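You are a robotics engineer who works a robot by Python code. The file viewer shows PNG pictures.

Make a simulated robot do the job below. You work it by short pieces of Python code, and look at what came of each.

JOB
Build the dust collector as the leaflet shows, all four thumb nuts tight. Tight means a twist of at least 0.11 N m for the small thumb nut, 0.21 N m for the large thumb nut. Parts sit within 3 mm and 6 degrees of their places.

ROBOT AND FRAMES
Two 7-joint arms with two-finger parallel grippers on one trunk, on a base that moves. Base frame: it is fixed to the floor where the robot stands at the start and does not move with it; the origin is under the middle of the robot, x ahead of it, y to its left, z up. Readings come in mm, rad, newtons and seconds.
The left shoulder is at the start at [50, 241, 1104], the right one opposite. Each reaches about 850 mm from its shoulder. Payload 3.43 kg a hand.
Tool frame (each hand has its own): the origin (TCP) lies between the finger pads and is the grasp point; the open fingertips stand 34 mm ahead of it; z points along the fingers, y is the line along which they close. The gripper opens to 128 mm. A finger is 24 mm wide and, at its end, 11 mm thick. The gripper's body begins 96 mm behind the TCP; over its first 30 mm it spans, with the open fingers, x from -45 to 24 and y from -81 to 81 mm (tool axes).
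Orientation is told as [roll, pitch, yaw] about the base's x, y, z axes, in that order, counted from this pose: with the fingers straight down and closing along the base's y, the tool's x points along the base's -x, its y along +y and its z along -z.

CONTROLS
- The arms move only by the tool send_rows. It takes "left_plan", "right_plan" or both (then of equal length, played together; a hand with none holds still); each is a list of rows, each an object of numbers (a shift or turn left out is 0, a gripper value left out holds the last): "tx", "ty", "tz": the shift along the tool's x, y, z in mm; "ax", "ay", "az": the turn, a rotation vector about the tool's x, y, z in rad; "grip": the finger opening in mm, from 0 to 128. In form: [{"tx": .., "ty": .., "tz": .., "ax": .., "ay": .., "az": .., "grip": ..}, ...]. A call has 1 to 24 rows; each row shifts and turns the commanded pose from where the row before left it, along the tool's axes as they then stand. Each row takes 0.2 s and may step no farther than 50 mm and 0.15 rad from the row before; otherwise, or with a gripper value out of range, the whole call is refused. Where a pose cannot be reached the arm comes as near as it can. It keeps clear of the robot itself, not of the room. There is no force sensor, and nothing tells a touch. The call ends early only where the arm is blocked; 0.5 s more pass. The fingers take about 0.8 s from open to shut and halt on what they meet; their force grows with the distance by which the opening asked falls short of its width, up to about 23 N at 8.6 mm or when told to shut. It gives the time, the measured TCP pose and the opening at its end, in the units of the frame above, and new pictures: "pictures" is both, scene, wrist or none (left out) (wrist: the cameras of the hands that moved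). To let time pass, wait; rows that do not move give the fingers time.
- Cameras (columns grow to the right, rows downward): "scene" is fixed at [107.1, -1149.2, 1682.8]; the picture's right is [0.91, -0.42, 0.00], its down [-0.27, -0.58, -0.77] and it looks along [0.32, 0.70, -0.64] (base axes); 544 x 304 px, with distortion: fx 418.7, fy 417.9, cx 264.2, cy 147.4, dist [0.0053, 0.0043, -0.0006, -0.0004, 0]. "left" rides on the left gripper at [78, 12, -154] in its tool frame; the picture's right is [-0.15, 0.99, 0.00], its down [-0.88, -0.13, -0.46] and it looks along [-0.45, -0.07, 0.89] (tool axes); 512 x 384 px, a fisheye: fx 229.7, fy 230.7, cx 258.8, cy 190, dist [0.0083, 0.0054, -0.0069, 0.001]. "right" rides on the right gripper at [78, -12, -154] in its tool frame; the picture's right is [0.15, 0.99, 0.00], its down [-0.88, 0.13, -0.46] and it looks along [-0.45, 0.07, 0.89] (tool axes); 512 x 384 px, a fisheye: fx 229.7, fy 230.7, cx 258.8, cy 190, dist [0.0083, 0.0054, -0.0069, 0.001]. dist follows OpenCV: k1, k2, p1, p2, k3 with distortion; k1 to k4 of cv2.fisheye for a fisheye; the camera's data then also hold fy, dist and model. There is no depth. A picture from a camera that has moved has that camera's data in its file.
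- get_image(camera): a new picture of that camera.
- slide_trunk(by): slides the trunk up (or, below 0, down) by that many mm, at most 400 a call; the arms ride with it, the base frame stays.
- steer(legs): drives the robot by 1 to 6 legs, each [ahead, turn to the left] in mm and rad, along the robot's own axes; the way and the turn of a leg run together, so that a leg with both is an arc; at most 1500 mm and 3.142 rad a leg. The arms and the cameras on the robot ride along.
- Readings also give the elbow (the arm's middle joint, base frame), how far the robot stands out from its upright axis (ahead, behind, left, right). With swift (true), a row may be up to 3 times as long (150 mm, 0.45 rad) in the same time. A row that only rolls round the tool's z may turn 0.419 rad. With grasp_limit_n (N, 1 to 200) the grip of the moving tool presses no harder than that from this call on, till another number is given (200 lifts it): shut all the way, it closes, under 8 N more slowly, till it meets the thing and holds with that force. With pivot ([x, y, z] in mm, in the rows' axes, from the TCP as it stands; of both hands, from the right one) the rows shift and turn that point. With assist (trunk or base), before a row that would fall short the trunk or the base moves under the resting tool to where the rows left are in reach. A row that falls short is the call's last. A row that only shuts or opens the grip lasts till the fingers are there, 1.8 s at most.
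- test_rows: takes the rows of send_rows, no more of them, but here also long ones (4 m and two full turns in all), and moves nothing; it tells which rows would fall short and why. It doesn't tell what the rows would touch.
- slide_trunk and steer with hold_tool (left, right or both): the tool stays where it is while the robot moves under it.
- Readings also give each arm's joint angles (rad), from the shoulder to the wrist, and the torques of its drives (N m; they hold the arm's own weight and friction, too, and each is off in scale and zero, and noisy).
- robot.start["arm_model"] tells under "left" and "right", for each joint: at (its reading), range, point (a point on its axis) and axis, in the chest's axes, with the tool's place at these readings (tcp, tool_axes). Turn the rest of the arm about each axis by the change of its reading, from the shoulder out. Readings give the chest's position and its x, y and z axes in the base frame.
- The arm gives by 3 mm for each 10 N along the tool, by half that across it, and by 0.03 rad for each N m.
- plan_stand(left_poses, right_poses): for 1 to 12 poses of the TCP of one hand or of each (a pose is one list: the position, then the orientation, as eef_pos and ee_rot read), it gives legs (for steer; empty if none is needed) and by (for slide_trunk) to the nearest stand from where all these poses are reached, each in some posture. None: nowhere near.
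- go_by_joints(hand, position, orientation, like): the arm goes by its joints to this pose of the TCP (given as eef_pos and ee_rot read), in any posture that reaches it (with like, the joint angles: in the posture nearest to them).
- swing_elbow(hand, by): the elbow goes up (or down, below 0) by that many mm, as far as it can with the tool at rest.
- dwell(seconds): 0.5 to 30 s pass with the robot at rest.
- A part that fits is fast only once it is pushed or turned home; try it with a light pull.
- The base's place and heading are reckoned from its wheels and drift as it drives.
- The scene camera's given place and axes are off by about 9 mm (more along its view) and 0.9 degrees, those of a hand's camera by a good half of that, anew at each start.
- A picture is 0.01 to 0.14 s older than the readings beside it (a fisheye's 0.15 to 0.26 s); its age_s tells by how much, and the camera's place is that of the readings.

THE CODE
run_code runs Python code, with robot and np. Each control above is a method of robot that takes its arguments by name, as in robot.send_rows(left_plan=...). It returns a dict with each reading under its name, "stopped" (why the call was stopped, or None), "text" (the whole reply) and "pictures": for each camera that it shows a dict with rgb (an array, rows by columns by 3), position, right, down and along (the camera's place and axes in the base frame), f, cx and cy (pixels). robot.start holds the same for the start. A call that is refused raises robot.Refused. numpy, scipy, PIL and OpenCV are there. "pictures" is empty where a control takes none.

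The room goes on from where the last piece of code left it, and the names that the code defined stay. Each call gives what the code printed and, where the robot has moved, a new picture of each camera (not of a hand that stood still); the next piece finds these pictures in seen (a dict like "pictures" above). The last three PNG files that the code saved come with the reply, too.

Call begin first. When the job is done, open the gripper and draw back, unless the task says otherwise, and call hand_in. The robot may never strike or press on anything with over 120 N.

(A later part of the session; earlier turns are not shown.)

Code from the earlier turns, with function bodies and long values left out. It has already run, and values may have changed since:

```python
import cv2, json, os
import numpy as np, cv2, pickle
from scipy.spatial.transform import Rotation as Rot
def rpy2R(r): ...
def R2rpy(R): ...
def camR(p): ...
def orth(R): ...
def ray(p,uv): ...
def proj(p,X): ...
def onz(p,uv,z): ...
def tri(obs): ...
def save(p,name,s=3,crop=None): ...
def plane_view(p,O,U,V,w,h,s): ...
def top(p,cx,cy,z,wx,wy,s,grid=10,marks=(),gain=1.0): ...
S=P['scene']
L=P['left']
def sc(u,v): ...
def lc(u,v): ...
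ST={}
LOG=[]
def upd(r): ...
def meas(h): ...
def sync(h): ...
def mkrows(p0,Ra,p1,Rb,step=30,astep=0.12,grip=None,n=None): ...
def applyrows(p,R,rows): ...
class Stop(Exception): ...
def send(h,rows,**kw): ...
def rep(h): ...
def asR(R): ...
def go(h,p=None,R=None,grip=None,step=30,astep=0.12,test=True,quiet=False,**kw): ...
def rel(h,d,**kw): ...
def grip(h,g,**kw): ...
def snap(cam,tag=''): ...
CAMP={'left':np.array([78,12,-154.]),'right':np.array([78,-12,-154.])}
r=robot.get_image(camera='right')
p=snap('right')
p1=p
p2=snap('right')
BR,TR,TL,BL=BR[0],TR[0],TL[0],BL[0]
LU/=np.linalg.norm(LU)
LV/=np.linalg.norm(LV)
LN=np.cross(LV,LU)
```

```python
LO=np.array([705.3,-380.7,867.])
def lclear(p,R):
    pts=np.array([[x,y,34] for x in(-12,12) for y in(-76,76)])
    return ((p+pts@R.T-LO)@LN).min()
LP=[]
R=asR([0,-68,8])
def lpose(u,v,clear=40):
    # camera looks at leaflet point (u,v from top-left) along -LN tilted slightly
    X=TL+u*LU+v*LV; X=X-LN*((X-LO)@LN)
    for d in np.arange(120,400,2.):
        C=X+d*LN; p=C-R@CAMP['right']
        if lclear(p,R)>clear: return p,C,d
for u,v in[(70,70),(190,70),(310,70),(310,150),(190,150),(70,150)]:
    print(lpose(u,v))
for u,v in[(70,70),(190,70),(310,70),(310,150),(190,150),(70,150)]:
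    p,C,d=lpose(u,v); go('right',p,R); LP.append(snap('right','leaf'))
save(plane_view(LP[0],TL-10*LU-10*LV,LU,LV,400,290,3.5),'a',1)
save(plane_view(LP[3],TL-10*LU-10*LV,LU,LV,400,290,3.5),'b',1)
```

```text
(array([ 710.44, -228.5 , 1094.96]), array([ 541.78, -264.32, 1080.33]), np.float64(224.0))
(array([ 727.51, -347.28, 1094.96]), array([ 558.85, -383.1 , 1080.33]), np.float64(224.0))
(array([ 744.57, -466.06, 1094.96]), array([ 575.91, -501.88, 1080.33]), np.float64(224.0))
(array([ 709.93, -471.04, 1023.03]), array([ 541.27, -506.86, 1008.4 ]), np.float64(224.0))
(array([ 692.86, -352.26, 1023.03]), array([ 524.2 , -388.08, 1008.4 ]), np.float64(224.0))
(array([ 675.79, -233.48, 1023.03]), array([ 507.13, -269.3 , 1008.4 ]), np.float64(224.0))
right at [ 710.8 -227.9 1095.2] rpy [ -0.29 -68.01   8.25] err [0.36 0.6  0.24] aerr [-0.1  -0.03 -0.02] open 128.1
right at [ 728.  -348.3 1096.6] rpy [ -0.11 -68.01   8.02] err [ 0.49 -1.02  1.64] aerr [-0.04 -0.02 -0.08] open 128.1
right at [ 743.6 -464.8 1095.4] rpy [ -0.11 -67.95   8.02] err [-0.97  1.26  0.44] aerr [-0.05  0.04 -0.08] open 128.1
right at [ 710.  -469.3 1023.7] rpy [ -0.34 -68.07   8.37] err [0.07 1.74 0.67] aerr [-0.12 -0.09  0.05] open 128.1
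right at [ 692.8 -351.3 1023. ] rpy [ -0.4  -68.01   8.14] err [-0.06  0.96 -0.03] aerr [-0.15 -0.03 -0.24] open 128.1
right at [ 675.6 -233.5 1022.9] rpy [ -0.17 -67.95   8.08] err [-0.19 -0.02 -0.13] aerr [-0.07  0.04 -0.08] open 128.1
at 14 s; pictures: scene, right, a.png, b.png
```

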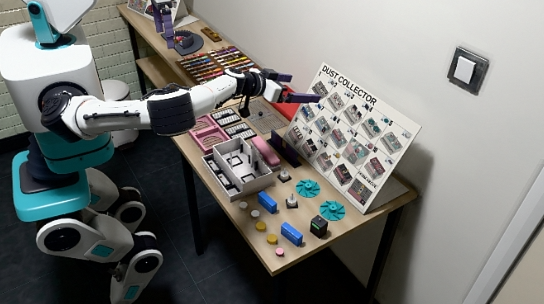

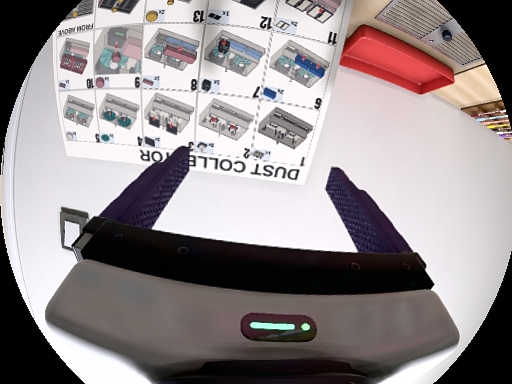

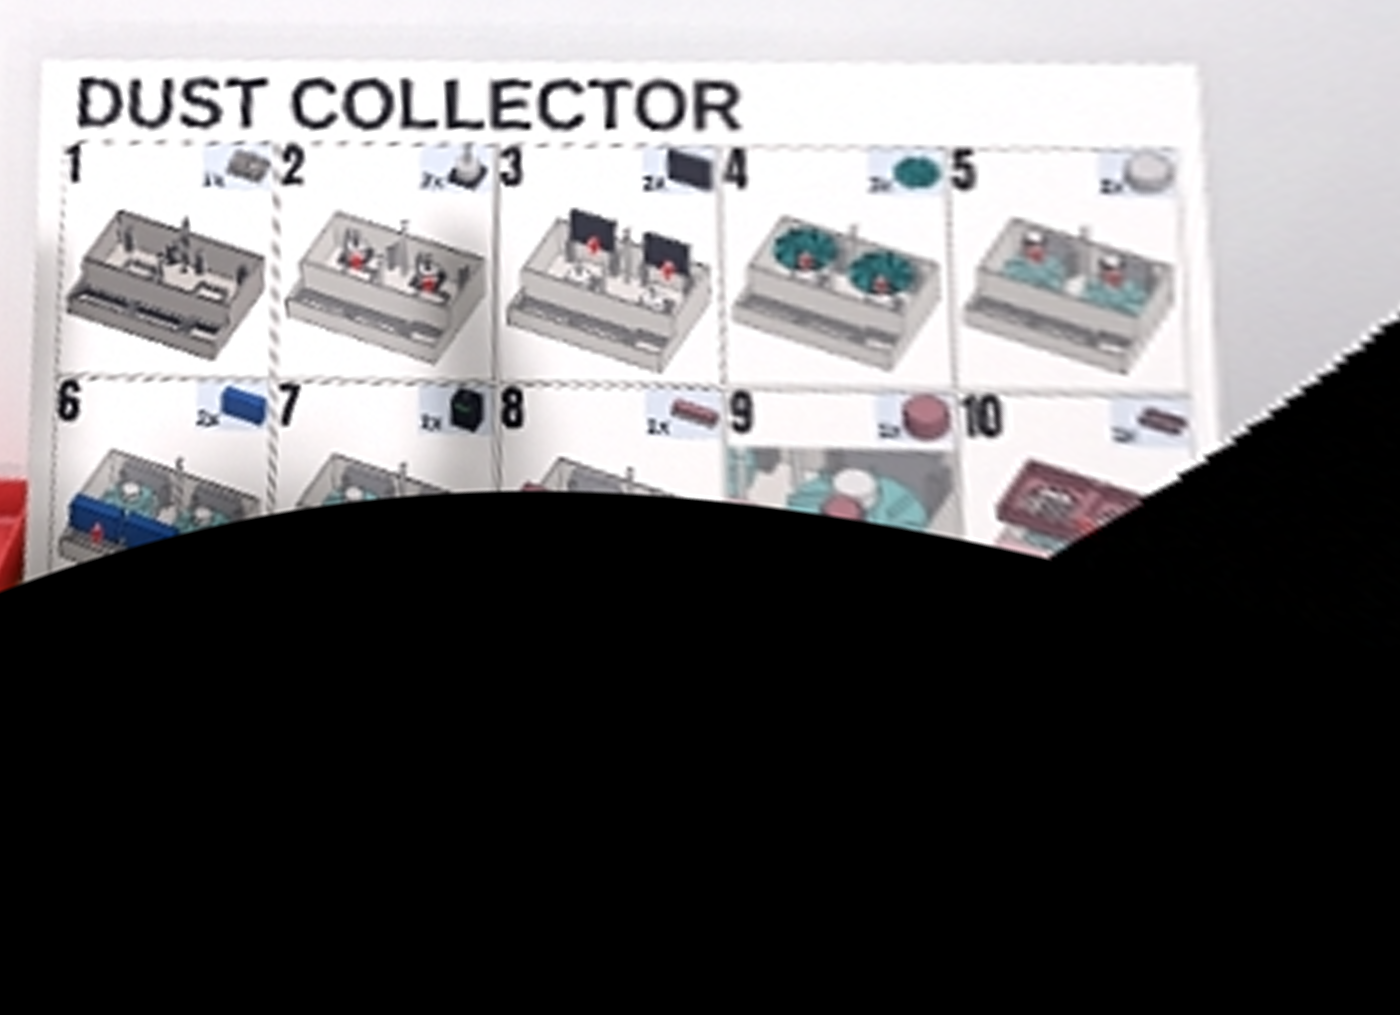

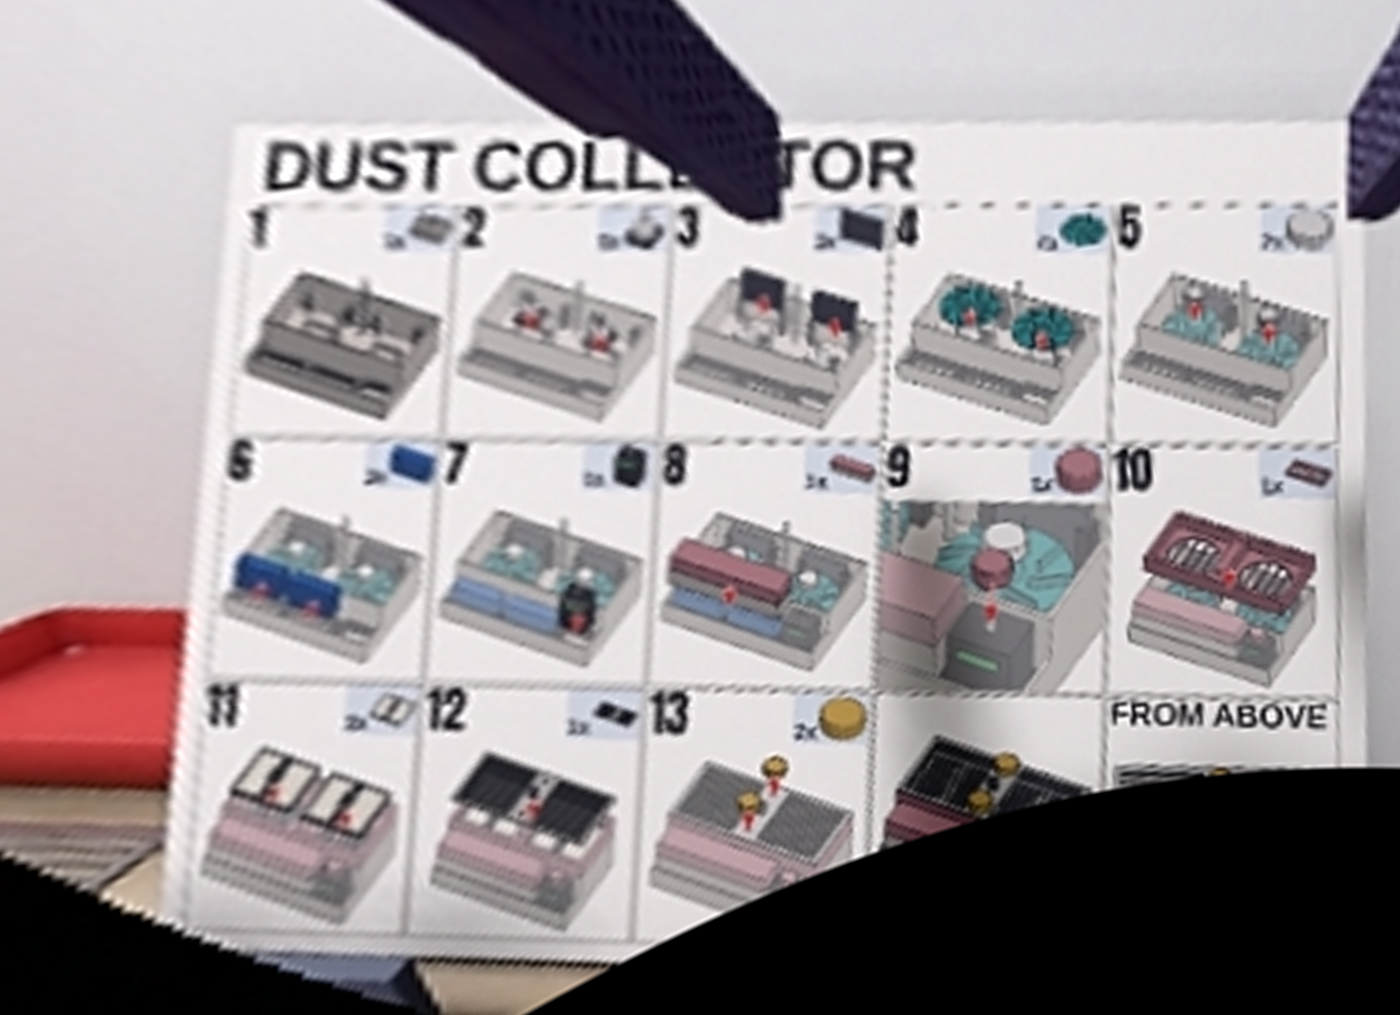

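```python
go('right',[560,-300,1030],[0,-40,0])
SV=[]
for pos,rp in [([560,-300,980],[0,-10,0]),([560,-470,960],[0,-10,0]),([520,-500,950],[0,0,-45]),([520,-450,950],[0,0,-90]),([520,-300,950],[0,0,-90]),([500,-300,950],[0,0,-135]),([480,-280,950],[0,0,-180]),([480,-450,950],[0,0,-180])]:
    go('right',pos,rp); SV.append(snap('right','sv'))
save(SV[0],'a',2);save(SV[4],'b',2);save(SV[6],'c',2)
```

```text
right at [ 559.5 -300.8 1028.8] rpy [ -0.06 -40.16   0.  ] err [-0.5 -0.8 -1.2] aerr [-0.04 -0.16 -0.04] open 128.1
right at [ 559.2 -300.2  980.4] rpy [  0.11 -10.31  -0.17] err [-0.8 -0.2  0.4] aerr [ 0.11 -0.31 -0.15] open 128.1
right at [ 558.8 -470.   962. ] rpy [  0.11 -10.31  -0.17] err [-1.2 -0.   2. ] aerr [ 0.11 -0.31 -0.15] open 128.1
right at [ 519.4 -499.8  951. ] rpy [  0.17   0.29 -44.98] err [-0.6  0.2  1. ] aerr [0.32 0.08 0.02] open 128.1
right at [ 520.8 -450.   949.2] rpy [  0.    -0.23 -90.13] err [ 0.8  0.  -0.8] aerr [-0.23  0.   -0.13] open 128.1
right at [ 519.5 -299.2  950.1] rpy [  0.    -0.17 -90.07] err [-0.5  0.8  0.1] aerr [-0.17  0.   -0.07] open 128.1
right at [ 499.9 -299.1  950.2] rpy [   0.29    0.   -134.93] err [-0.1  0.9  0.2] aerr [-0.2  -0.2   0.07] open 128.1
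right at [ 480.3 -278.8  950.3] rpy [   0.11    0.4  -179.97] err [0.3 1.2 0.3] aerr [-0.11 -0.4   0.03] open 128.1
right at [ 479.8 -448.7  950.4] rpy [  -0.17    0.29 -179.79] err [-0.2  1.3  0.4] aerr [ 0.17 -0.29  0.21] open 128.1
at 30 s; pictures: scene, right, a.png, b.png, c.png
```

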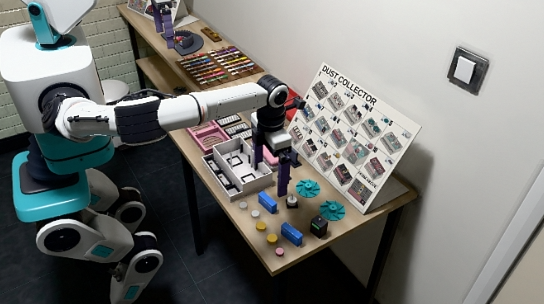

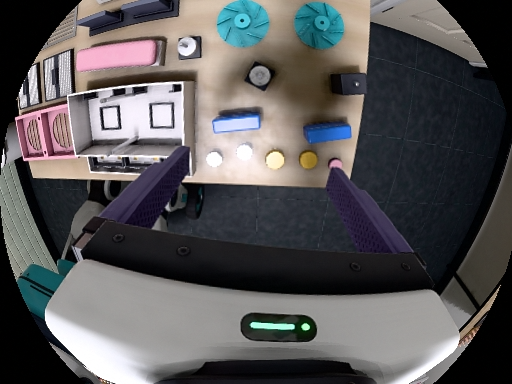

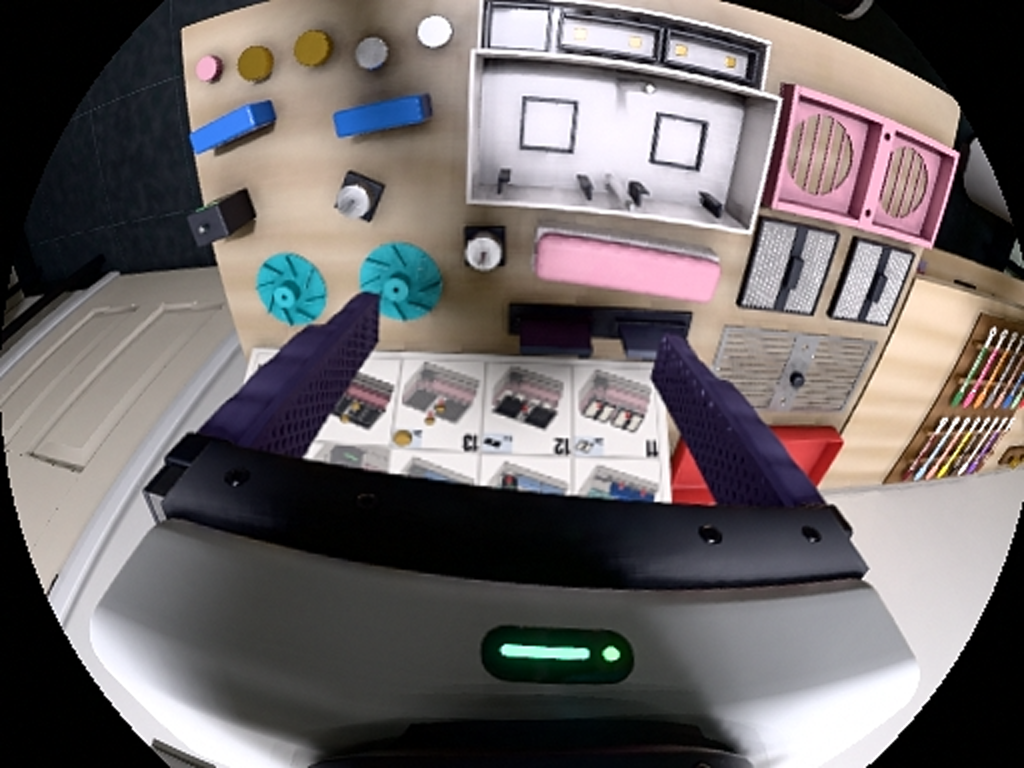

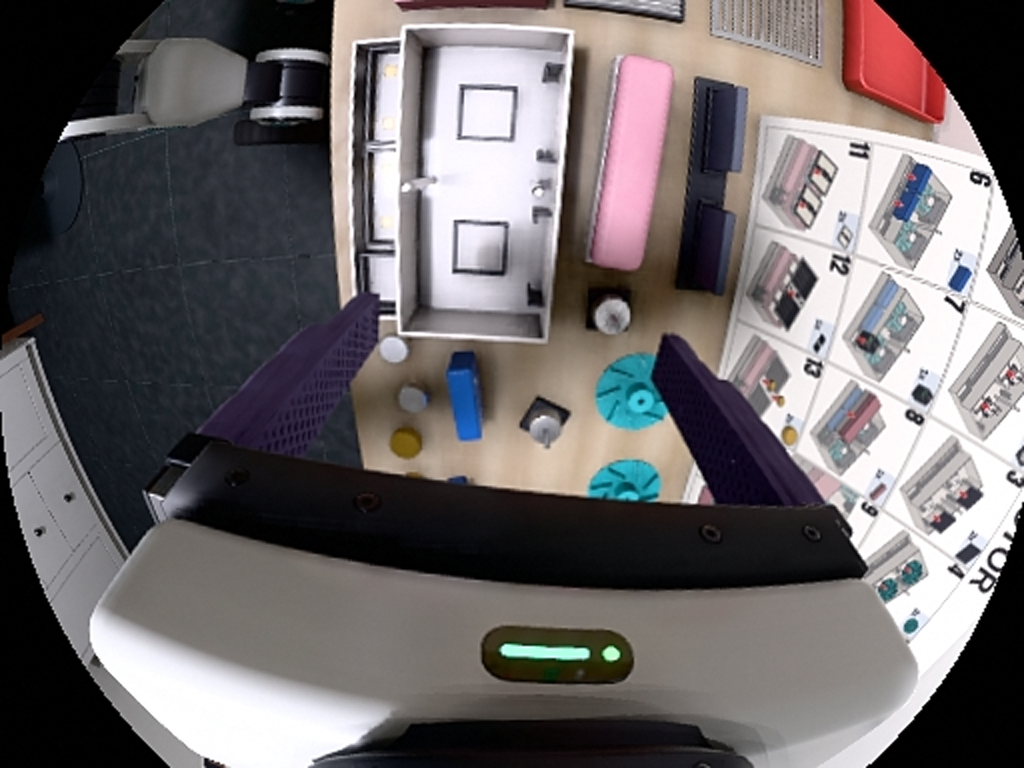

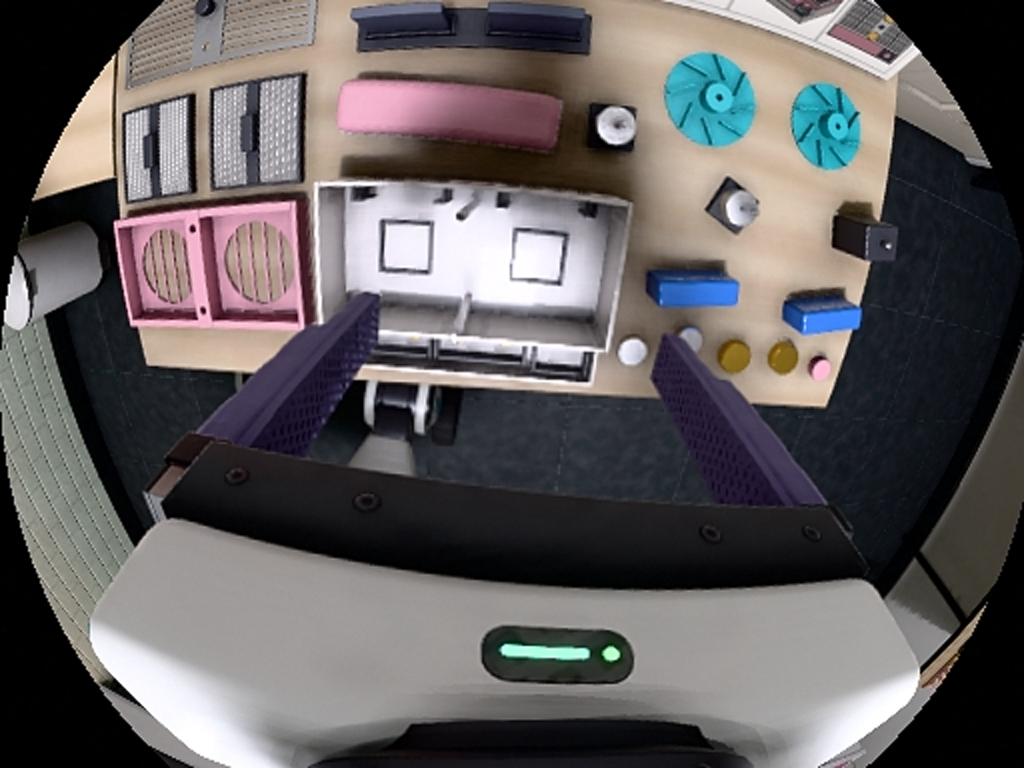

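```python
for pos,rp in [([440,-420,920],[0,0,-172]),([430,-250,925],[0,0,-172]),([430,-100,925],[0,0,-172]),([500,-80,930],[0,-25,-172]),([520,-280,930],[20,-10,-172]),([480,-280,930],[-20,15,-150]),([500,-150,930],[0,0,-90]),([500,-280,930],[0,25,-90]),([500,-380,930],[0,-20,-90]),([500,-250,930],[0,0,-40]),([520,-250,930],[0,0,8]),([560,-250,930],[0,0,8]),([540,-80,930],[0,0,8]),([560,-450,900],[0,0,8])]:
    try:
        go('right',pos,rp); SV.append(snap('right','sv'))
    except Stop as e: print(e)
print(len(SV))
save(SV[-4],'a',2);save(SV[-2],'b',2);save(SV[-1],'c',2)
```

```text
right at [ 439.3 -417.8  920.9] rpy [   0.34    0.4  -172.23] err [-0.7  2.2  0.9] aerr [-0.29 -0.44 -0.23] open 128.1
right at [ 430.8 -248.3  924.7] rpy [   0.29    0.17 -172.35] err [ 0.8  1.7 -0.3] aerr [-0.26 -0.21 -0.35] open 128.1
TEST right hand would fall short: row 5 (row 5: joint 1, 2 at its end (1 is at the shoulder); short by 27.0 mm and 0.0 rad; another posture of the arm reaches the last pose; with assist the robot looks for a place from which the rows are in reach)
unreachable
TEST right hand would fall short: row 3, 4, 5, 6, 7 (row 3: joint 1, 2 at its end (1 is at the shoulder); short by 4.0 mm and 0.017 rad; another posture of the arm reaches the last pose; with assist the robot looks for a place from which the rows are in reach)
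unreachable
TEST right hand would fall short: row 4 (row 4: joint 1, 2 at its end (1 is at the shoulder); short by 17.0 mm and 0.07 rad; another posture of the arm reaches the last pose; with assist the robot looks for a place from which the rows are in reach)
unreachable
right at [ 480.1 -279.5  928.2] rpy [ -20.17   15.24 -149.83] err [ 0.1  0.5 -1.8] aerr [ 0.26 -0.13  0.22] open 128.1
TEST right hand would fall short: row 10 (row 10: joint 1, 2 at its end (1 is at the shoulder); short by 15.0 mm and 0.105 rad; another posture of the arm reaches the last pose; with assist the robot looks for a place from which the rows are in reach)
unreachable
right at [ 501.  -280.4  928.4] rpy [  0.17  25.15 -89.67] err [ 1.  -0.4 -1.6] aerr [ 0.15 -0.16  0.26] open 128.1
right at [ 500.  -379.   930.4] rpy [  0.17 -20.05 -90.07] err [0.  1.  0.4] aerr [-0.05 -0.16 -0.01] open 128.1
right at [ 499.7 -249.3  930.9] rpy [ -0.06   0.17 -39.94] err [-0.3  0.7  0.9] aerr [0.07 0.17 0.06] open 128.1
right at [ 520.7 -248.6  929.4] rpy [ 0.17 -0.17  8.19] err [ 0.7  1.4 -0.6] aerr [ 0.19 -0.15  0.19] open 128.1
right at [ 560.9 -250.3  927.9] rpy [0.11 0.06 8.02] err [ 0.9 -0.3 -2.1] aerr [0.11 0.07 0.02] open 128.1
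TEST right hand would fall short: row 1, 2, 3, 4, 5, 6 (row 1: joint 1, 2 at its end (1 is at the shoulder); short by 24.0 mm and 0.0 rad; another posture of the arm reaches the last pose; with assist the robot looks for a place from which the rows are in reach)
unreachable
TEST right hand would fall short: row 5, 6, 7 (row 5: joint 1, 7 at its end (1 is at the shoulder); short by 6.0 mm and 0.0 rad; another posture of the arm reaches the last pose; with assist the robot looks for a place from which the rows are in reach)
unreachable
16
at 43 s; pictures: scene, right, a.png, b.png, c.png
```

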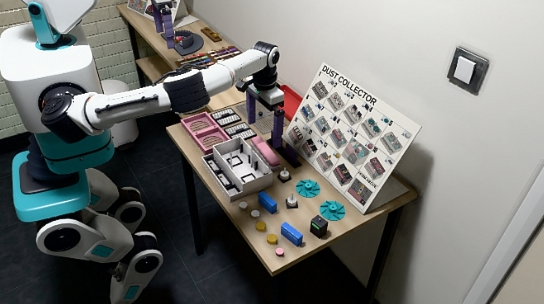

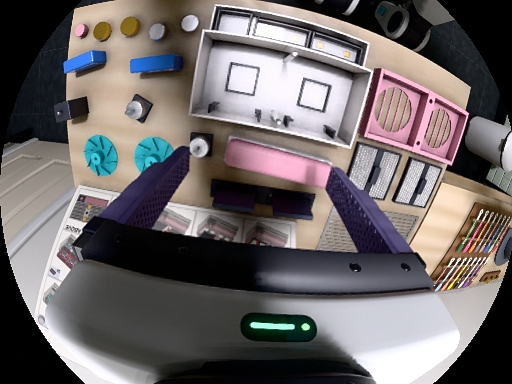

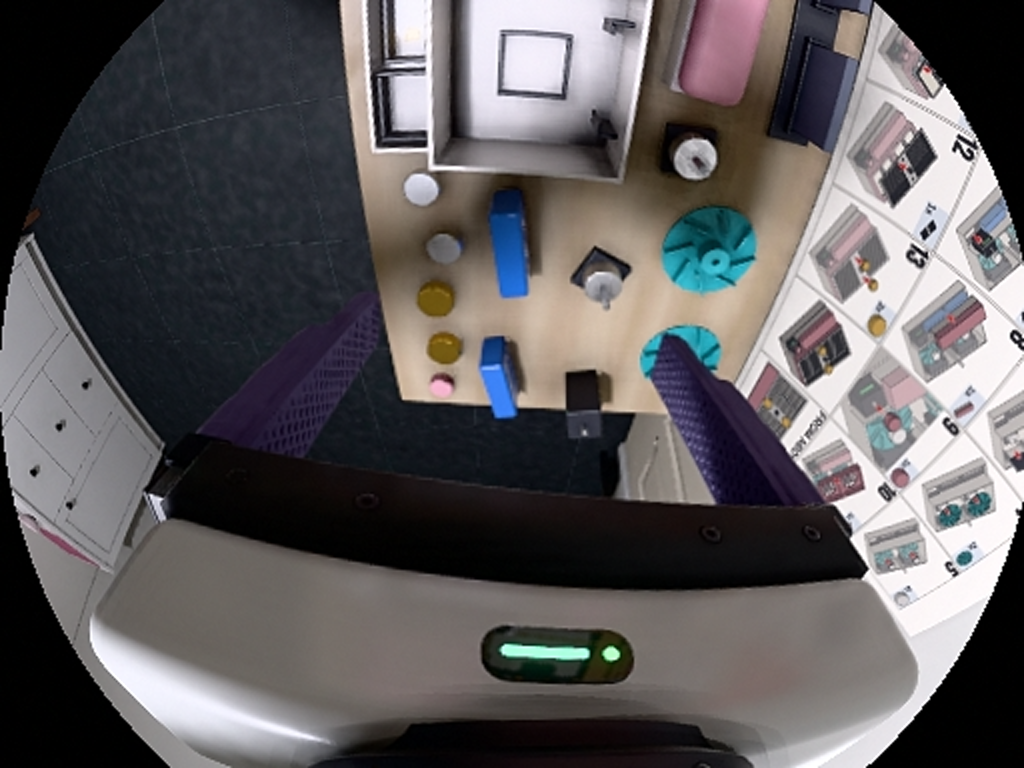

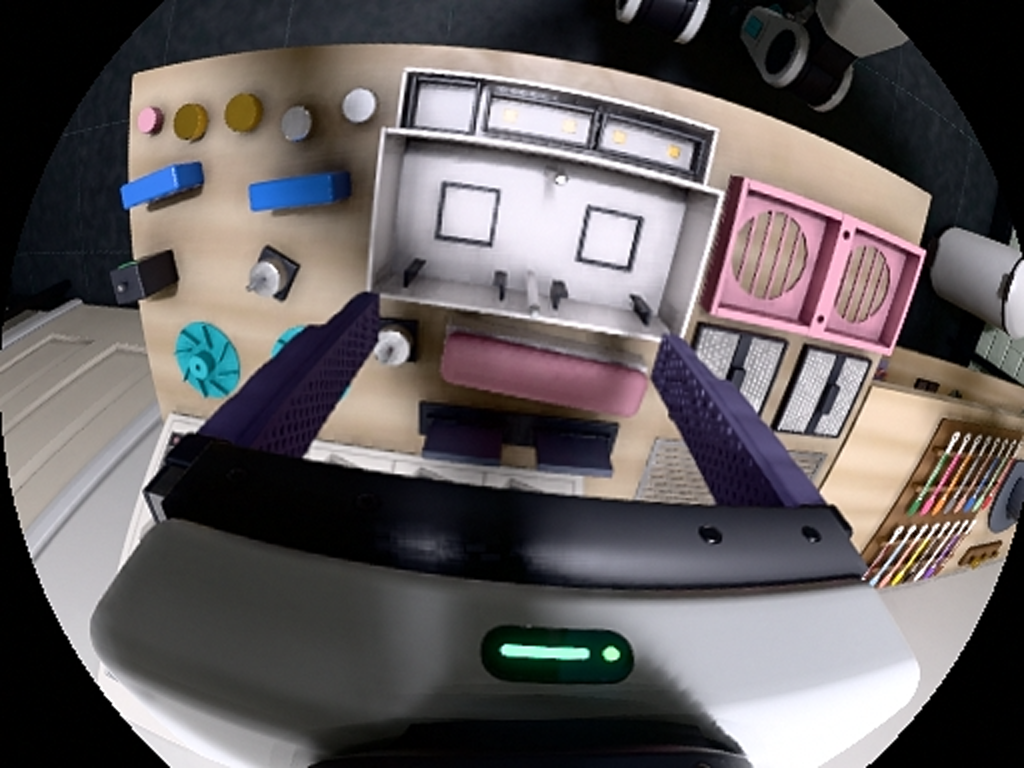

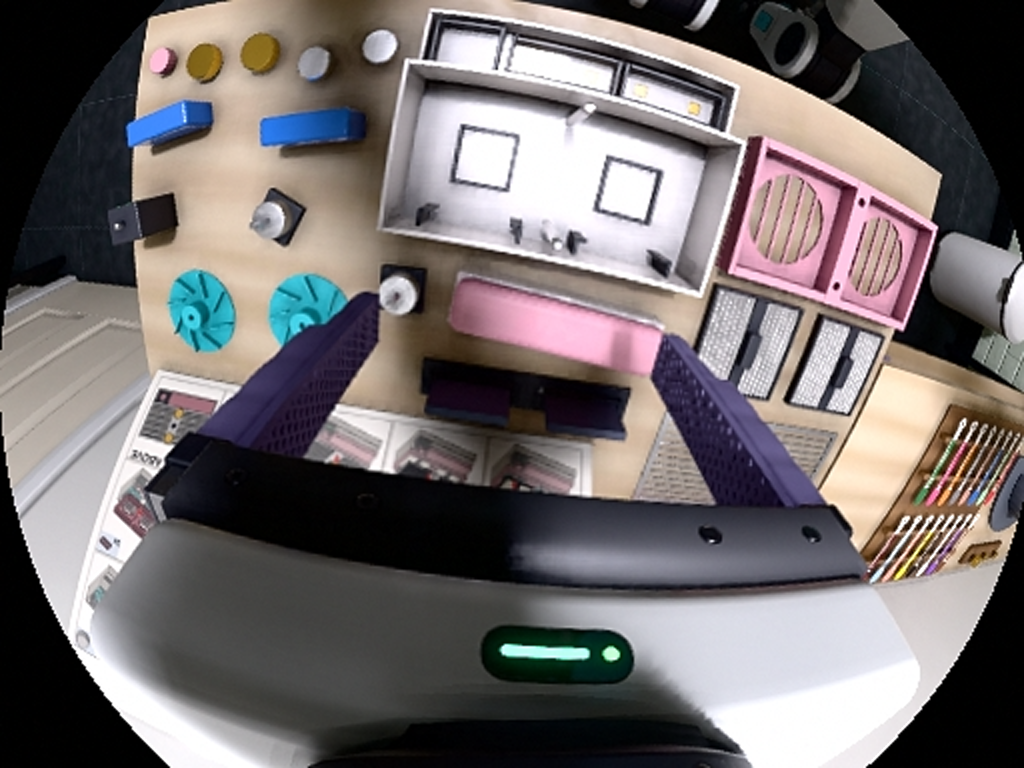

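```python
print(ST['right_joint angles'],ST['right_elbow'],ST['chest position'])
lib3=r'''
from scipy.optimize import least_squares
AM=robot.start['arm_model']
def fk(h,q,chest=None,full=False):
    m=AM[h]; R=np.eye(3); t=np.zeros(3); pts=[];axs=[]
    for i in range(7):
        a=np.array(m['axis'][i]); a=a/np.linalg.norm(a); c=np.array(m['point'][i])
        pts.append(R@c+t); axs.append(R@a)
        Ri=Rot.from_rotvec(a*(q[i]-m['at'][i])).as_matrix()
        t=t+R@(c-Ri@c); R=R@Ri
    if chest is None: cp=np.array(ST['chest position']); cR=np.array(ST['chest axes']).T
    else: cp,cR=chest
    p=cR@(R@np.array(m['tcp'])+t)+cp; Rt=cR@R@orth(np.array(m['tool_axes']).T)
    if full: return p,Rt,np.array(pts)@cR.T+cp,np.array(axs)@cR.T
    return p,Rt
def ik(h,p,R,q0,w=0.5,chest=None):
    rg=np.array(AM[h]['range']); q0=np.clip(q0,rg[:,0]+.02,rg[:,1]-.02)
    def f(q):
        a,B=fk(h,q,chest); return np.r_[a-p,300*Rot.from_matrix(B@R.T).as_rotvec(),w*(q-q0)]
    s=least_squares(f,q0,bounds=(rg[:,0]+.01,rg[:,1]-.01)); return s.x,np.linalg.norm(s.fun[:6])
'''
open('lib3.py','w').write(lib3); exec(lib3)
print(fk('right',ST['right_joint angles']),meas('right'))
rng=np.random.default_rng(0); rg=np.array(AM['right']['range'])
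sols=[]
for i in range(40):
    q,e=ik('right',np.array([500,-280,900.]),asR([0,0,-90]),rng.uniform(rg[:,0],rg[:,1]))
    if e<1: sols.append(np.r_[q,fk('right',q,full=True)[2][3]])
for s in sorted(sols,key=lambda s:s[0]): print(s)
```

```text
[-1.161, 2.56, 1.059, 1.274, -1.159, 1.421, -2.709] [300.0, -394.4, 1200.5] [0.0, -0.6, 1104.5]
(array([ 560.15, -251.18,  929.53]), array([[-0.99, -0.14, -0.  ],
       [-0.14,  0.99,  0.  ],
       [ 0.  ,  0.  , -1.  ]])) (array([ 560.9, -250.3,  927.9]), array([[-0.99, -0.14, -0.  ],
       [-0.14,  0.99,  0.  ],
       [ 0.  ,  0.  , -1.  ]]))
[  -1.14    2.33    1.05    1.6     1.86   -1.37    2.26  260.56 -453.62 1189.9 ]
[  -1.11    2.35    1.      1.61   -1.25    1.34   -0.89  260.26 -450.58 1197.77]
[  -1.07    2.37    0.94    1.61   -1.21    1.31   -0.9   259.97 -446.68 1206.67]
[  -1.05    2.38    0.91    1.61   -1.2     1.29   -0.91  259.85 -444.72 1210.74]
[  -1.02    2.39    0.87    1.6     1.97   -1.27    2.23  259.69 -441.25 1217.42]
[  -0.85    2.56    0.55    1.6     2.22   -1.08    2.11  259.39 -404.54 1266.31]
[  -0.85    2.56    0.55    1.61   -0.92    1.08   -1.03  259.38 -404.54 1266.33]
[   1.14    0.74   -0.84    1.61   -1.9     2.     -0.89  273.85 -438.9  1017.7 ]
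[   1.14    0.74   -0.84    1.61   -1.9     2.     -0.89  273.85 -438.9  1017.7 ]
[   1.15    0.74   -0.84    1.6     1.24   -2.      2.25  273.85 -438.93 1017.77]
[   1.15    0.74   -0.84    1.6     1.24   -2.      2.25  273.85 -438.93 1017.77]
[   1.33    0.82   -1.12    1.61   -1.73    1.84   -0.85  269.41 -456.98 1059.21]
[   1.35    0.83   -1.15    1.6     1.42   -1.83    2.29  269.09 -457.99 1062.64]
[   1.43    0.85   -1.28    1.61   -1.66    1.76   -0.84  267.46 -462.32 1080.55]
[   1.53    0.87   -1.42    1.6     1.55   -1.69    2.31  265.9  -465.09 1099.68]
[   1.67    0.87   -1.62    1.61   -1.5     1.6    -0.84  263.99 -465.97 1125.65]
[   2.13    0.74   -2.29    1.6     1.98   -1.26    2.22  259.64 -439.94 1219.82]
[   2.27    0.61   -2.56    1.61   -0.96    1.11   -1.01  259.31 -410.52 1260.18]
at 43 s; pictures: none, as the robot has not moved
```

```python
go('right',[500,-260,1050],[0,0,-30])
go('right',[330,-400,1120],[0,0,-90])
q,e=ik('right',np.array([330,-400,1120.]),asR([0,0,-90]),np.array([1.9,.87,-1.6,1.9,-1.3,1.7,-.84]));print(q,e)
try:
    r=upd(robot.go_by_joints(hand='right',position=[330,-400,1120],orientation=[0,0,-np.pi/2],like=[float(x) for x in q])); print(r['text']); sync('right')
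except robot.Refused as e: print(e)
```

```text
right at [ 500.8 -260.6 1049.4] rpy [  0.29  -0.29 -30.08] err [ 0.8 -0.6 -0.6] aerr [ 0.1  -0.39 -0.08] open 128.1
right at [ 329.1 -399.9 1118.6] rpy [  0.34   0.23 -90.13] err [-0.9  0.1 -1.4] aerr [ 0.23 -0.34 -0.13] open 128.1
[ 2.92  1.21 -2.33  1.81 -1.04  2.   -1.02] 0.004458130069924731
time_s: 52.7
left_eef_pos: [400.3, 202.4, 1079.1]
left_ee_rot: [0.0, -0.001, 0.002]
left_opening: 128.2
left_joint angles: [2.129, 0.784, -1.588, 1.799, -1.089, 1.838, -2.063]
left_joint torques: [10.22, -1.27, 4.89, -2.71, 0.02, 0.14, -0.06]
left_elbow: [246.8, 445.1, 1228.8]
right_eef_pos: [330.2, -400.0, 1121.1]
right_ee_rot: [0.001, -0.003, -1.574]
right_opening: 128.1
right_joint angles: [2.889, 1.211, -2.288, 1.808, -1.049, 2.009, -1.014]
right_joint torques: [5.61, -8.47, 5.23, -2.29, -0.02, 0.06, 0.09]
right_elbow: [93.6, -526.9, 1220.2]
trunk travel left (down, up): [-275.0, 126.0]
robot x, y, heading: [3.1, -1.6, 0.001]
stands out: [446.0, 280.0, 507.0, 594.0]
chest position: [0.2, 1.2, 1105.2]
chest axes: [[1.0, 0.0, 0.0], [0.0, 1.0, -0.0002], [0.0, 0.0002, 1.0]]
at 53 s; pictures: scene, right
```

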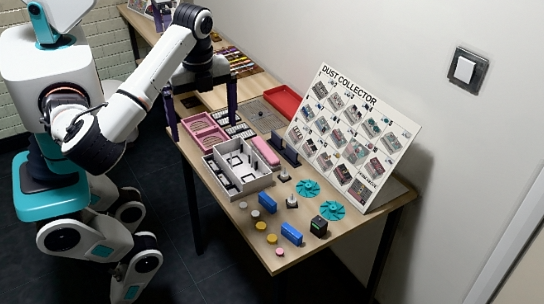

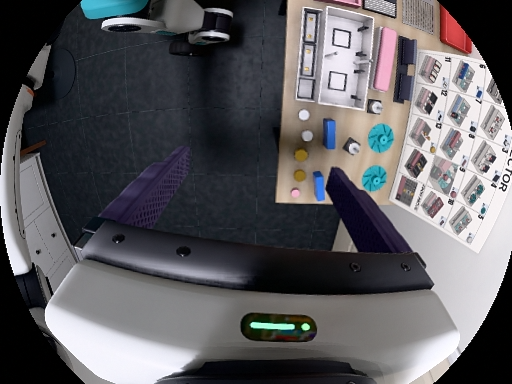

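```python
for pos,rp in [([450,-350,950],[0,0,-90]),([480,-150,930],[0,0,-90]),([480,-50,930],[0,0,-130]),([430,-80,925],[0,0,-172]),([500,-80,930],[0,-20,-172]),([480,-280,930],[20,-10,-172]),([520,-200,930],[0,0,-90]),([540,-80,930],[0,0,0]),([560,-300,910],[0,0,0]),([560,-470,900],[0,0,0])]:
    try:
        go('right',pos,rp); SV.append(snap('right','sv')); print(ST['right_joint angles'],ST['right_elbow'])
    except Stop as e: print(e)
print(len(SV))
save(SV[-3],'a',2);save(SV[-2],'b',2);save(SV[-1],'c',2)
```

```text
right at [ 448.8 -350.3  947.8] rpy [ -0.29   0.06 -89.61] err [-1.2 -0.3 -2.2] aerr [0.06 0.29 0.39] open 128.1
[2.194, 1.058, -2.135, 1.747, -1.279, 1.518, -0.981] [193.3, -505.5, 1193.5]
right at [ 478.2 -148.2  929.7] rpy [ -0.23   0.06 -89.67] err [-1.8  1.8 -0.3] aerr [0.06 0.23 0.33] open 128.1
[2.049, 0.531, -2.035, 1.651, -1.168, 1.349, -0.597] [297.6, -383.6, 1221.7]
right at [480.4 -48.9 929.2] rpy [  -0.17   -0.23 -129.95] err [ 0.4  1.1 -0.8] aerr [-0.07  0.28  0.05] open 128.1
[2.044, 0.236, -2.037, 1.489, -1.061, 1.302, 0.195] [326.9, -296.7, 1237.3]
right at [428.7 -78.6 923.8] rpy [   0.     -0.06 -171.83] err [-1.3  1.4 -1.2] aerr [-0.01  0.06  0.17] open 128.1
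[2.21, 0.323, -2.178, 1.773, -0.997, 1.148, 0.993] [296.9, -325.7, 1273.4]
right at [498.3 -78.7 929.1] rpy [  -0.52  -20.45 -171.54] err [-1.7  1.3 -0.9] aerr [0.41 0.52 0.28] open 128.1
[1.913, 0.082, -2.133, 0.953, -0.778, 1.672, 0.557] [343.2, -248.1, 1198.4]
right at [ 478.4 -279.1  928.8] rpy [  20.     -9.8  -171.83] err [-1.6  0.9 -1.2] aerr [ 0.03 -0.2   0.17] open 128.1
[2.096, 0.548, -2.21, 1.569, -1.274, 1.609, 0.653] [293.8, -387.7, 1228.5]
right at [ 518.6 -198.8  928.8] rpy [ -0.4   -0.06 -89.9 ] err [-1.4  1.2 -1.2] aerr [-0.06  0.4   0.1 ] open 128.1
[1.946, 0.604, -1.941, 1.491, -1.248, 1.456, -0.764] [299.7, -401.9, 1191.8]
right at [538.6 -79.1 929.7] rpy [0.34 0.11 0.29] err [-1.4  0.9 -0.3] aerr [0.34 0.12 0.29] open 128.1
[1.819, 0.281, -1.768, 1.239, -1.3, 1.531, -2.218] [341.8, -307.2, 1173.2]
right at [ 560.6 -299.2  908.1] rpy [0.4  0.11 0.17] err [ 0.6  0.8 -1.9] aerr [0.4  0.12 0.17] open 128.1
[1.78, 0.724, -1.803, 1.264, -1.388, 1.531, -2.625] [291.5, -433.0, 1151.9]
TEST right hand would fall short: row 6 (row 6: joint 7 at its end (1 is at the shoulder); short by 17.0 mm and 0.017 rad; another posture of the arm reaches the last pose; with assist the robot looks for a place from which the rows are in reach)
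unreachable
25
at 71 s; pictures: scene, right, a.png, b.png, c.png
```

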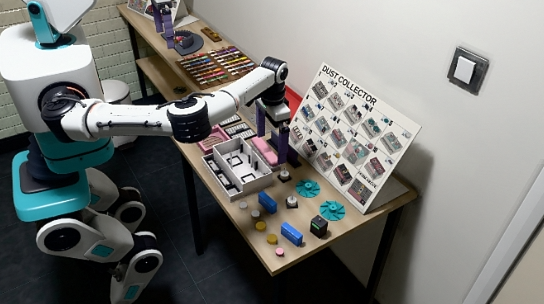

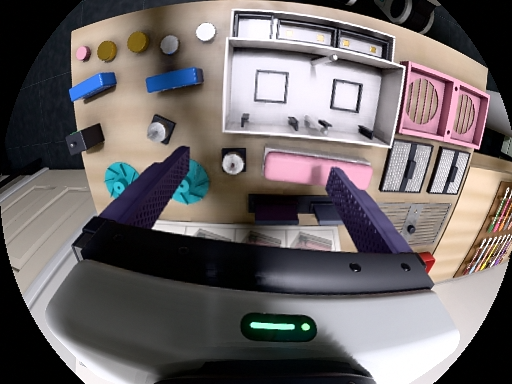

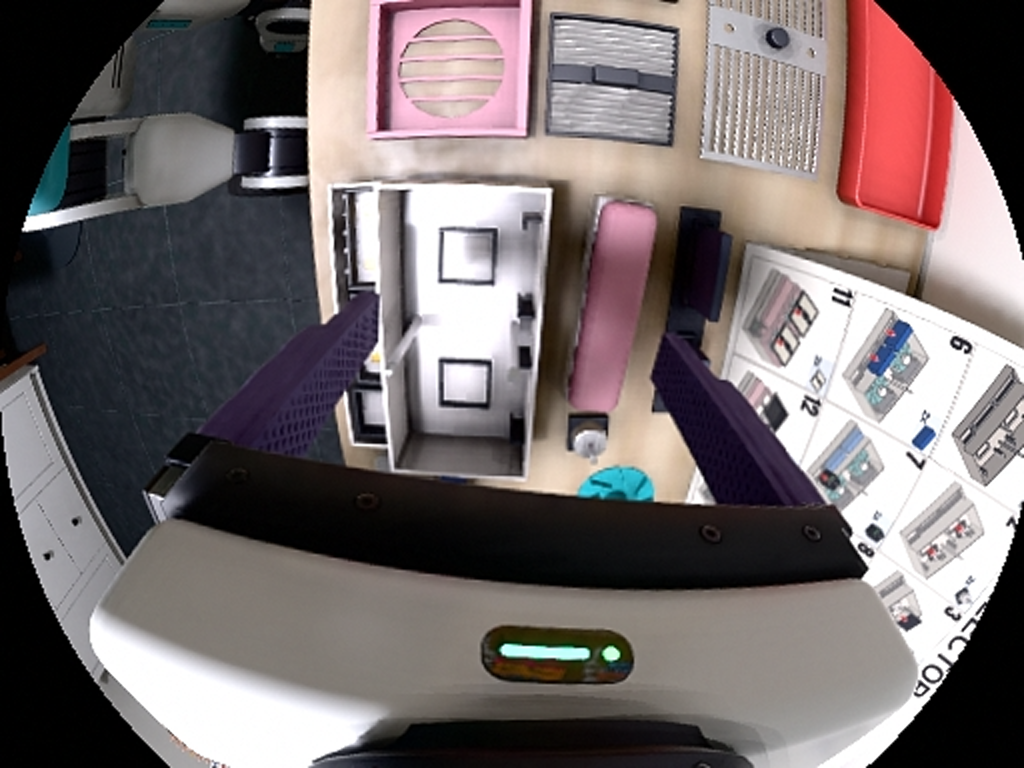

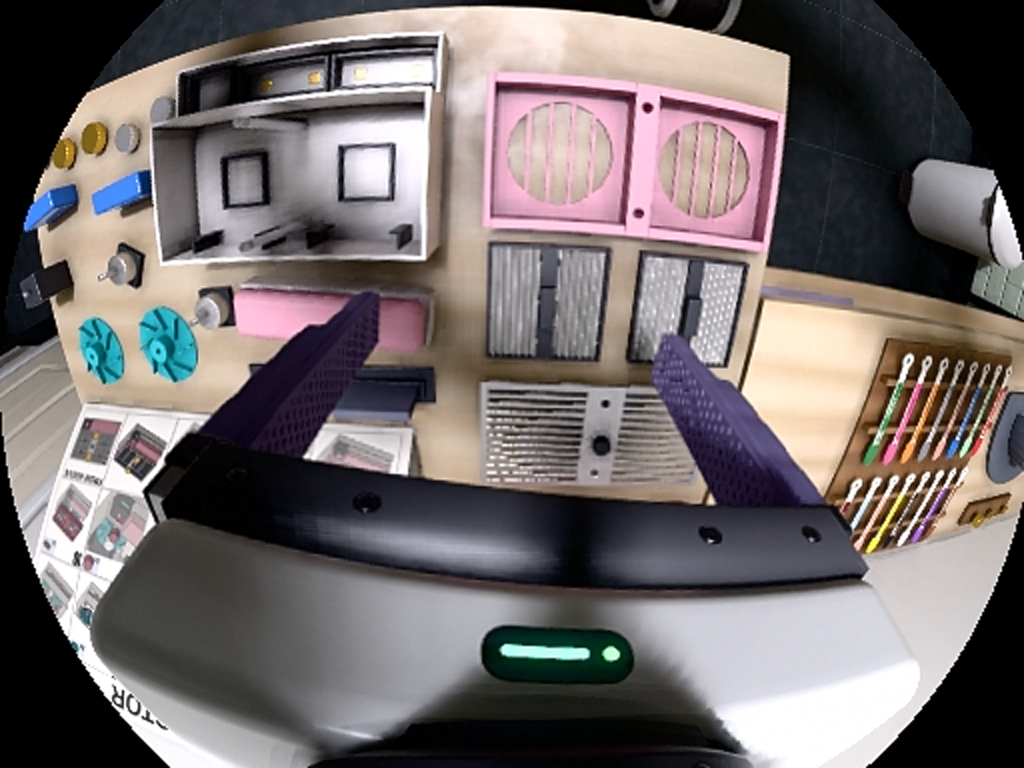

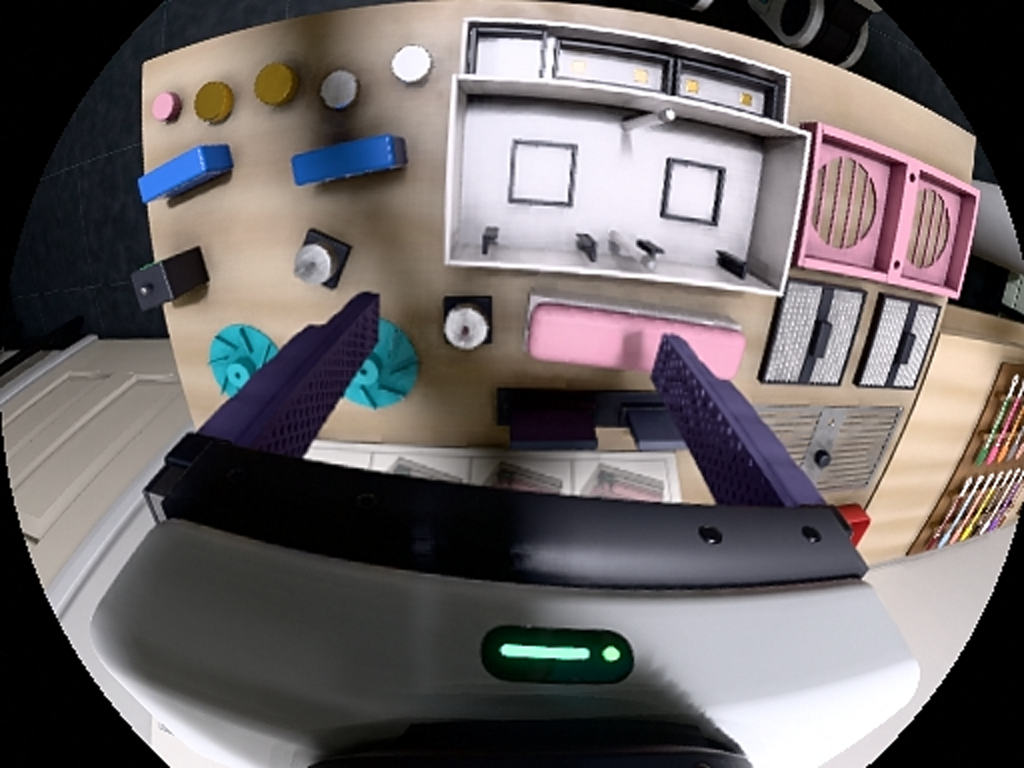

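```python
for p in SV[:4]: print(p['R'].T@(p['position']-p['tcp']), (p['R'].T@camR(p)).round(4).ravel())
lib4=r'''
import scipy.sparse as sp
def handmask(h):
    m=np.zeros((384,512),np.uint8); cv2.circle(m,(258,190),250,255,-1)
    if h=='right': poly=[(0,260),(70,235),(88,210),(150,158),(188,140),(196,150),(196,175),(160,225),(345,243),(320,188),(326,162),(345,162),(372,185),(425,246),(440,270),(470,330),(512,384),(0,384)]
    else: poly=[(0,384),(60,340),(80,290),(100,258),(145,200),(178,170),(192,176),(196,200),(165,265),(362,243),(324,185),(324,150),(342,148),(375,170),(440,235),(445,280),(480,330),(512,384)]
    cv2.fillPoly(m,[np.array(poly)],0); return m
sift=cv2.SIFT_create(contrastThreshold=0.02)
def feats(p,O,U,V,w,h,s):
    im=plane_view(p,O,U,V,w,h,s); q=dict(p); q['rgb']=handmask(p['cam']); m=plane_view(q,O,U,V,w,h,s)
    m=cv2.erode((m>200).astype(np.uint8)*255,np.ones((9,9)))
    k,d=sift.detectAndCompute(cv2.cvtColor(im,cv2.COLOR_RGB2GRAY),m)
    if not k: return None
    a=np.array([x.pt for x in k]); ang=np.array([x.angle for x in k]); sz=np.array([x.size for x in k])
    X=np.asarray(O,float)+(a[:,:1]+.25)/s*np.asarray(U,float)+(a[:,1:]+.25)/s*np.asarray(V,float)
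    ok=sz<12*s
    return dict(X=X[ok],uv=proj(p,X)[ok],d=d[ok],ang=ang[ok])
def tracks(views,F,rad=40,tol=5):
    par={}
    def find(a):
        while par.setdefault(a,a)!=a: a=par[a]
        return a
    for i in range(len(views)):
        for j in range(i):
            A,B=F[i],F[j]
            if A is None or B is None or len(A['d'])<3 or len(B['d'])<3: continue
            D=np.sqrt(np.maximum((A['d']**2).sum(1)[:,None]+(B['d']**2).sum(1)[None]-2*A['d']@B['d'].T,0))
            D[np.linalg.norm(A['X'][:,None]-B['X'][None],axis=2)>rad]=1e4
            D[np.abs((A['ang'][:,None]-B['ang'][None]+180)%360-180)>30]=1e4
            b=D.argmin(1); s=np.sort(D,1); back=D.argmin(0)
            for a in np.where((s[:,0]<200)&(s[:,0]<.7*s[:,1])&(back[b]==np.arange(len(b))))[0]:
                X,e=tri([(views[i],A['uv'][a]),(views[j],B['uv'][b[a]])])
                if max(e)<tol: par[find((i,a))]=find((j,b[a]))
    T={}
    for k in list(par): T.setdefault(find(k),[]).append(k)
    out=[]
    for t in T.values():
        if len(t)>=3 and len(set(i for i,a in t))==len(t):
            o=[(views[i],F[i]['uv'][a]) for i,a in t]; X,e=tri(o)
            if max(e)<tol*1.5 and np.ptp([v['position'] for v,_ in o],axis=0).max()>50: out.append((X,o))
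    return out
'''
open('lib4.py','w').write(lib4); exec(lib4)
import time; t=time.time()
for p in LOG:
    p['pos0']=p['position'].copy(); p['Rc0']=orth(camR(p))
F=[feats(p,[720,150,780],[0,-1,0],[-1,0,0],800,420,1.5) for p in SV]
T1=tracks(SV,F); print(len(T1),sum(len(o) for X,o in T1),time.time()-t)
LVs=[p1,p2]+LP+SV
F2=[feats(p,TL-30*LU-20*LV-15*LN,LU,LV,460,320,1.5) for p in LVs]
T2=tracks(LVs,F2,25); print(len(T2),sum(len(o) for X,o in T2),time.time()-t)
```

```text
[  77.18  -12.2  -153.22] [ 0.15 -0.88 -0.45  0.99  0.13  0.07  0.   -0.46  0.89]
[  76.7   -12.8  -152.52] [ 0.15 -0.88 -0.45  0.99  0.13  0.07  0.   -0.45  0.89]
[  76.85  -12.38 -152.76] [ 0.15 -0.88 -0.45  0.99  0.13  0.07  0.   -0.46  0.89]
[  78.16  -11.07 -153.51] [ 0.15 -0.88 -0.45  0.99  0.13  0.07  0.   -0.46  0.89]
1052 4745 293.23660039901733
2094 10698 401.11476278305054
at 71 s; pictures: none, as the robot has not moved
```

```python
print(os.cpu_count())
t=time.time()
def pack(T):
    vid={};vs=[];vi=[];pi=[];uv=[]
    for k,(X,o) in enumerate(T):
        for p,u in o:
            if p['id'] not in vid: vid[p['id']]=len(vs); vs.append(p)
            vi.append(vid[p['id']]);pi.append(k);uv.append(u)
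    p=dict(vs[0]); p['right'],p['down'],p['along']=np.eye(3)
    return vs,np.array(vi),np.array(pi),ray(p,np.array(uv))
def resid(Cs,Rs,vi,pi,d,w=None,ret=False):
    D=np.einsum('nij,nj->ni',Rs[vi],d); C=Cs[vi]
    M=np.eye(3)-D[:,:,None]*D[:,None,:]
    if w is not None: M=M*w[:,None,None]
    n=pi.max()+1; A=np.zeros((n,3,3)); b=np.zeros((n,3))
    np.add.at(A,pi,M); np.add.at(b,pi,np.einsum('nij,nj->ni',M,C))
    X=np.linalg.solve(A+1e-9*np.eye(3),b[...,None])[...,0]
    c=np.einsum('nji,nj->ni',Rs[vi],X[pi]-C); c/=np.linalg.norm(c,axis=1)[:,None]
    r=230*np.cross(c,d)
    return (r,X) if ret else r
TT=T1+T2[::2]
vs,vi,pi,d=pack(TT)
C0=np.array([p['pos0'] for p in vs]); Rc0=np.array([p['Rc0'] for p in vs])
def f(x): return resid(C0+Rc0@x[:3],Rc0@Rot.from_rotvec(x[3:6]).as_matrix(),vi,pi,d).ravel()
print(np.median(np.linalg.norm(f(np.zeros(6)).reshape(-1,3),axis=1)))
s=least_squares(f,np.zeros(6),loss='soft_l1',f_scale=.4,x_scale=[1,1,1,.003,.003,.003],max_nfev=15); print(s.x[:3],np.degrees(s.x[3:]),np.median(np.linalg.norm(s.fun.reshape(-1,3),axis=1)),time.time()-t)
x1=s.x
```

```text
2
1.3431059376176457
[-2.05  5.56 -2.47] [0.23 0.25 0.06] 0.9369097959044186 0.4740712642669678
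at 71 s; pictures: none, as the robot has not moved
```

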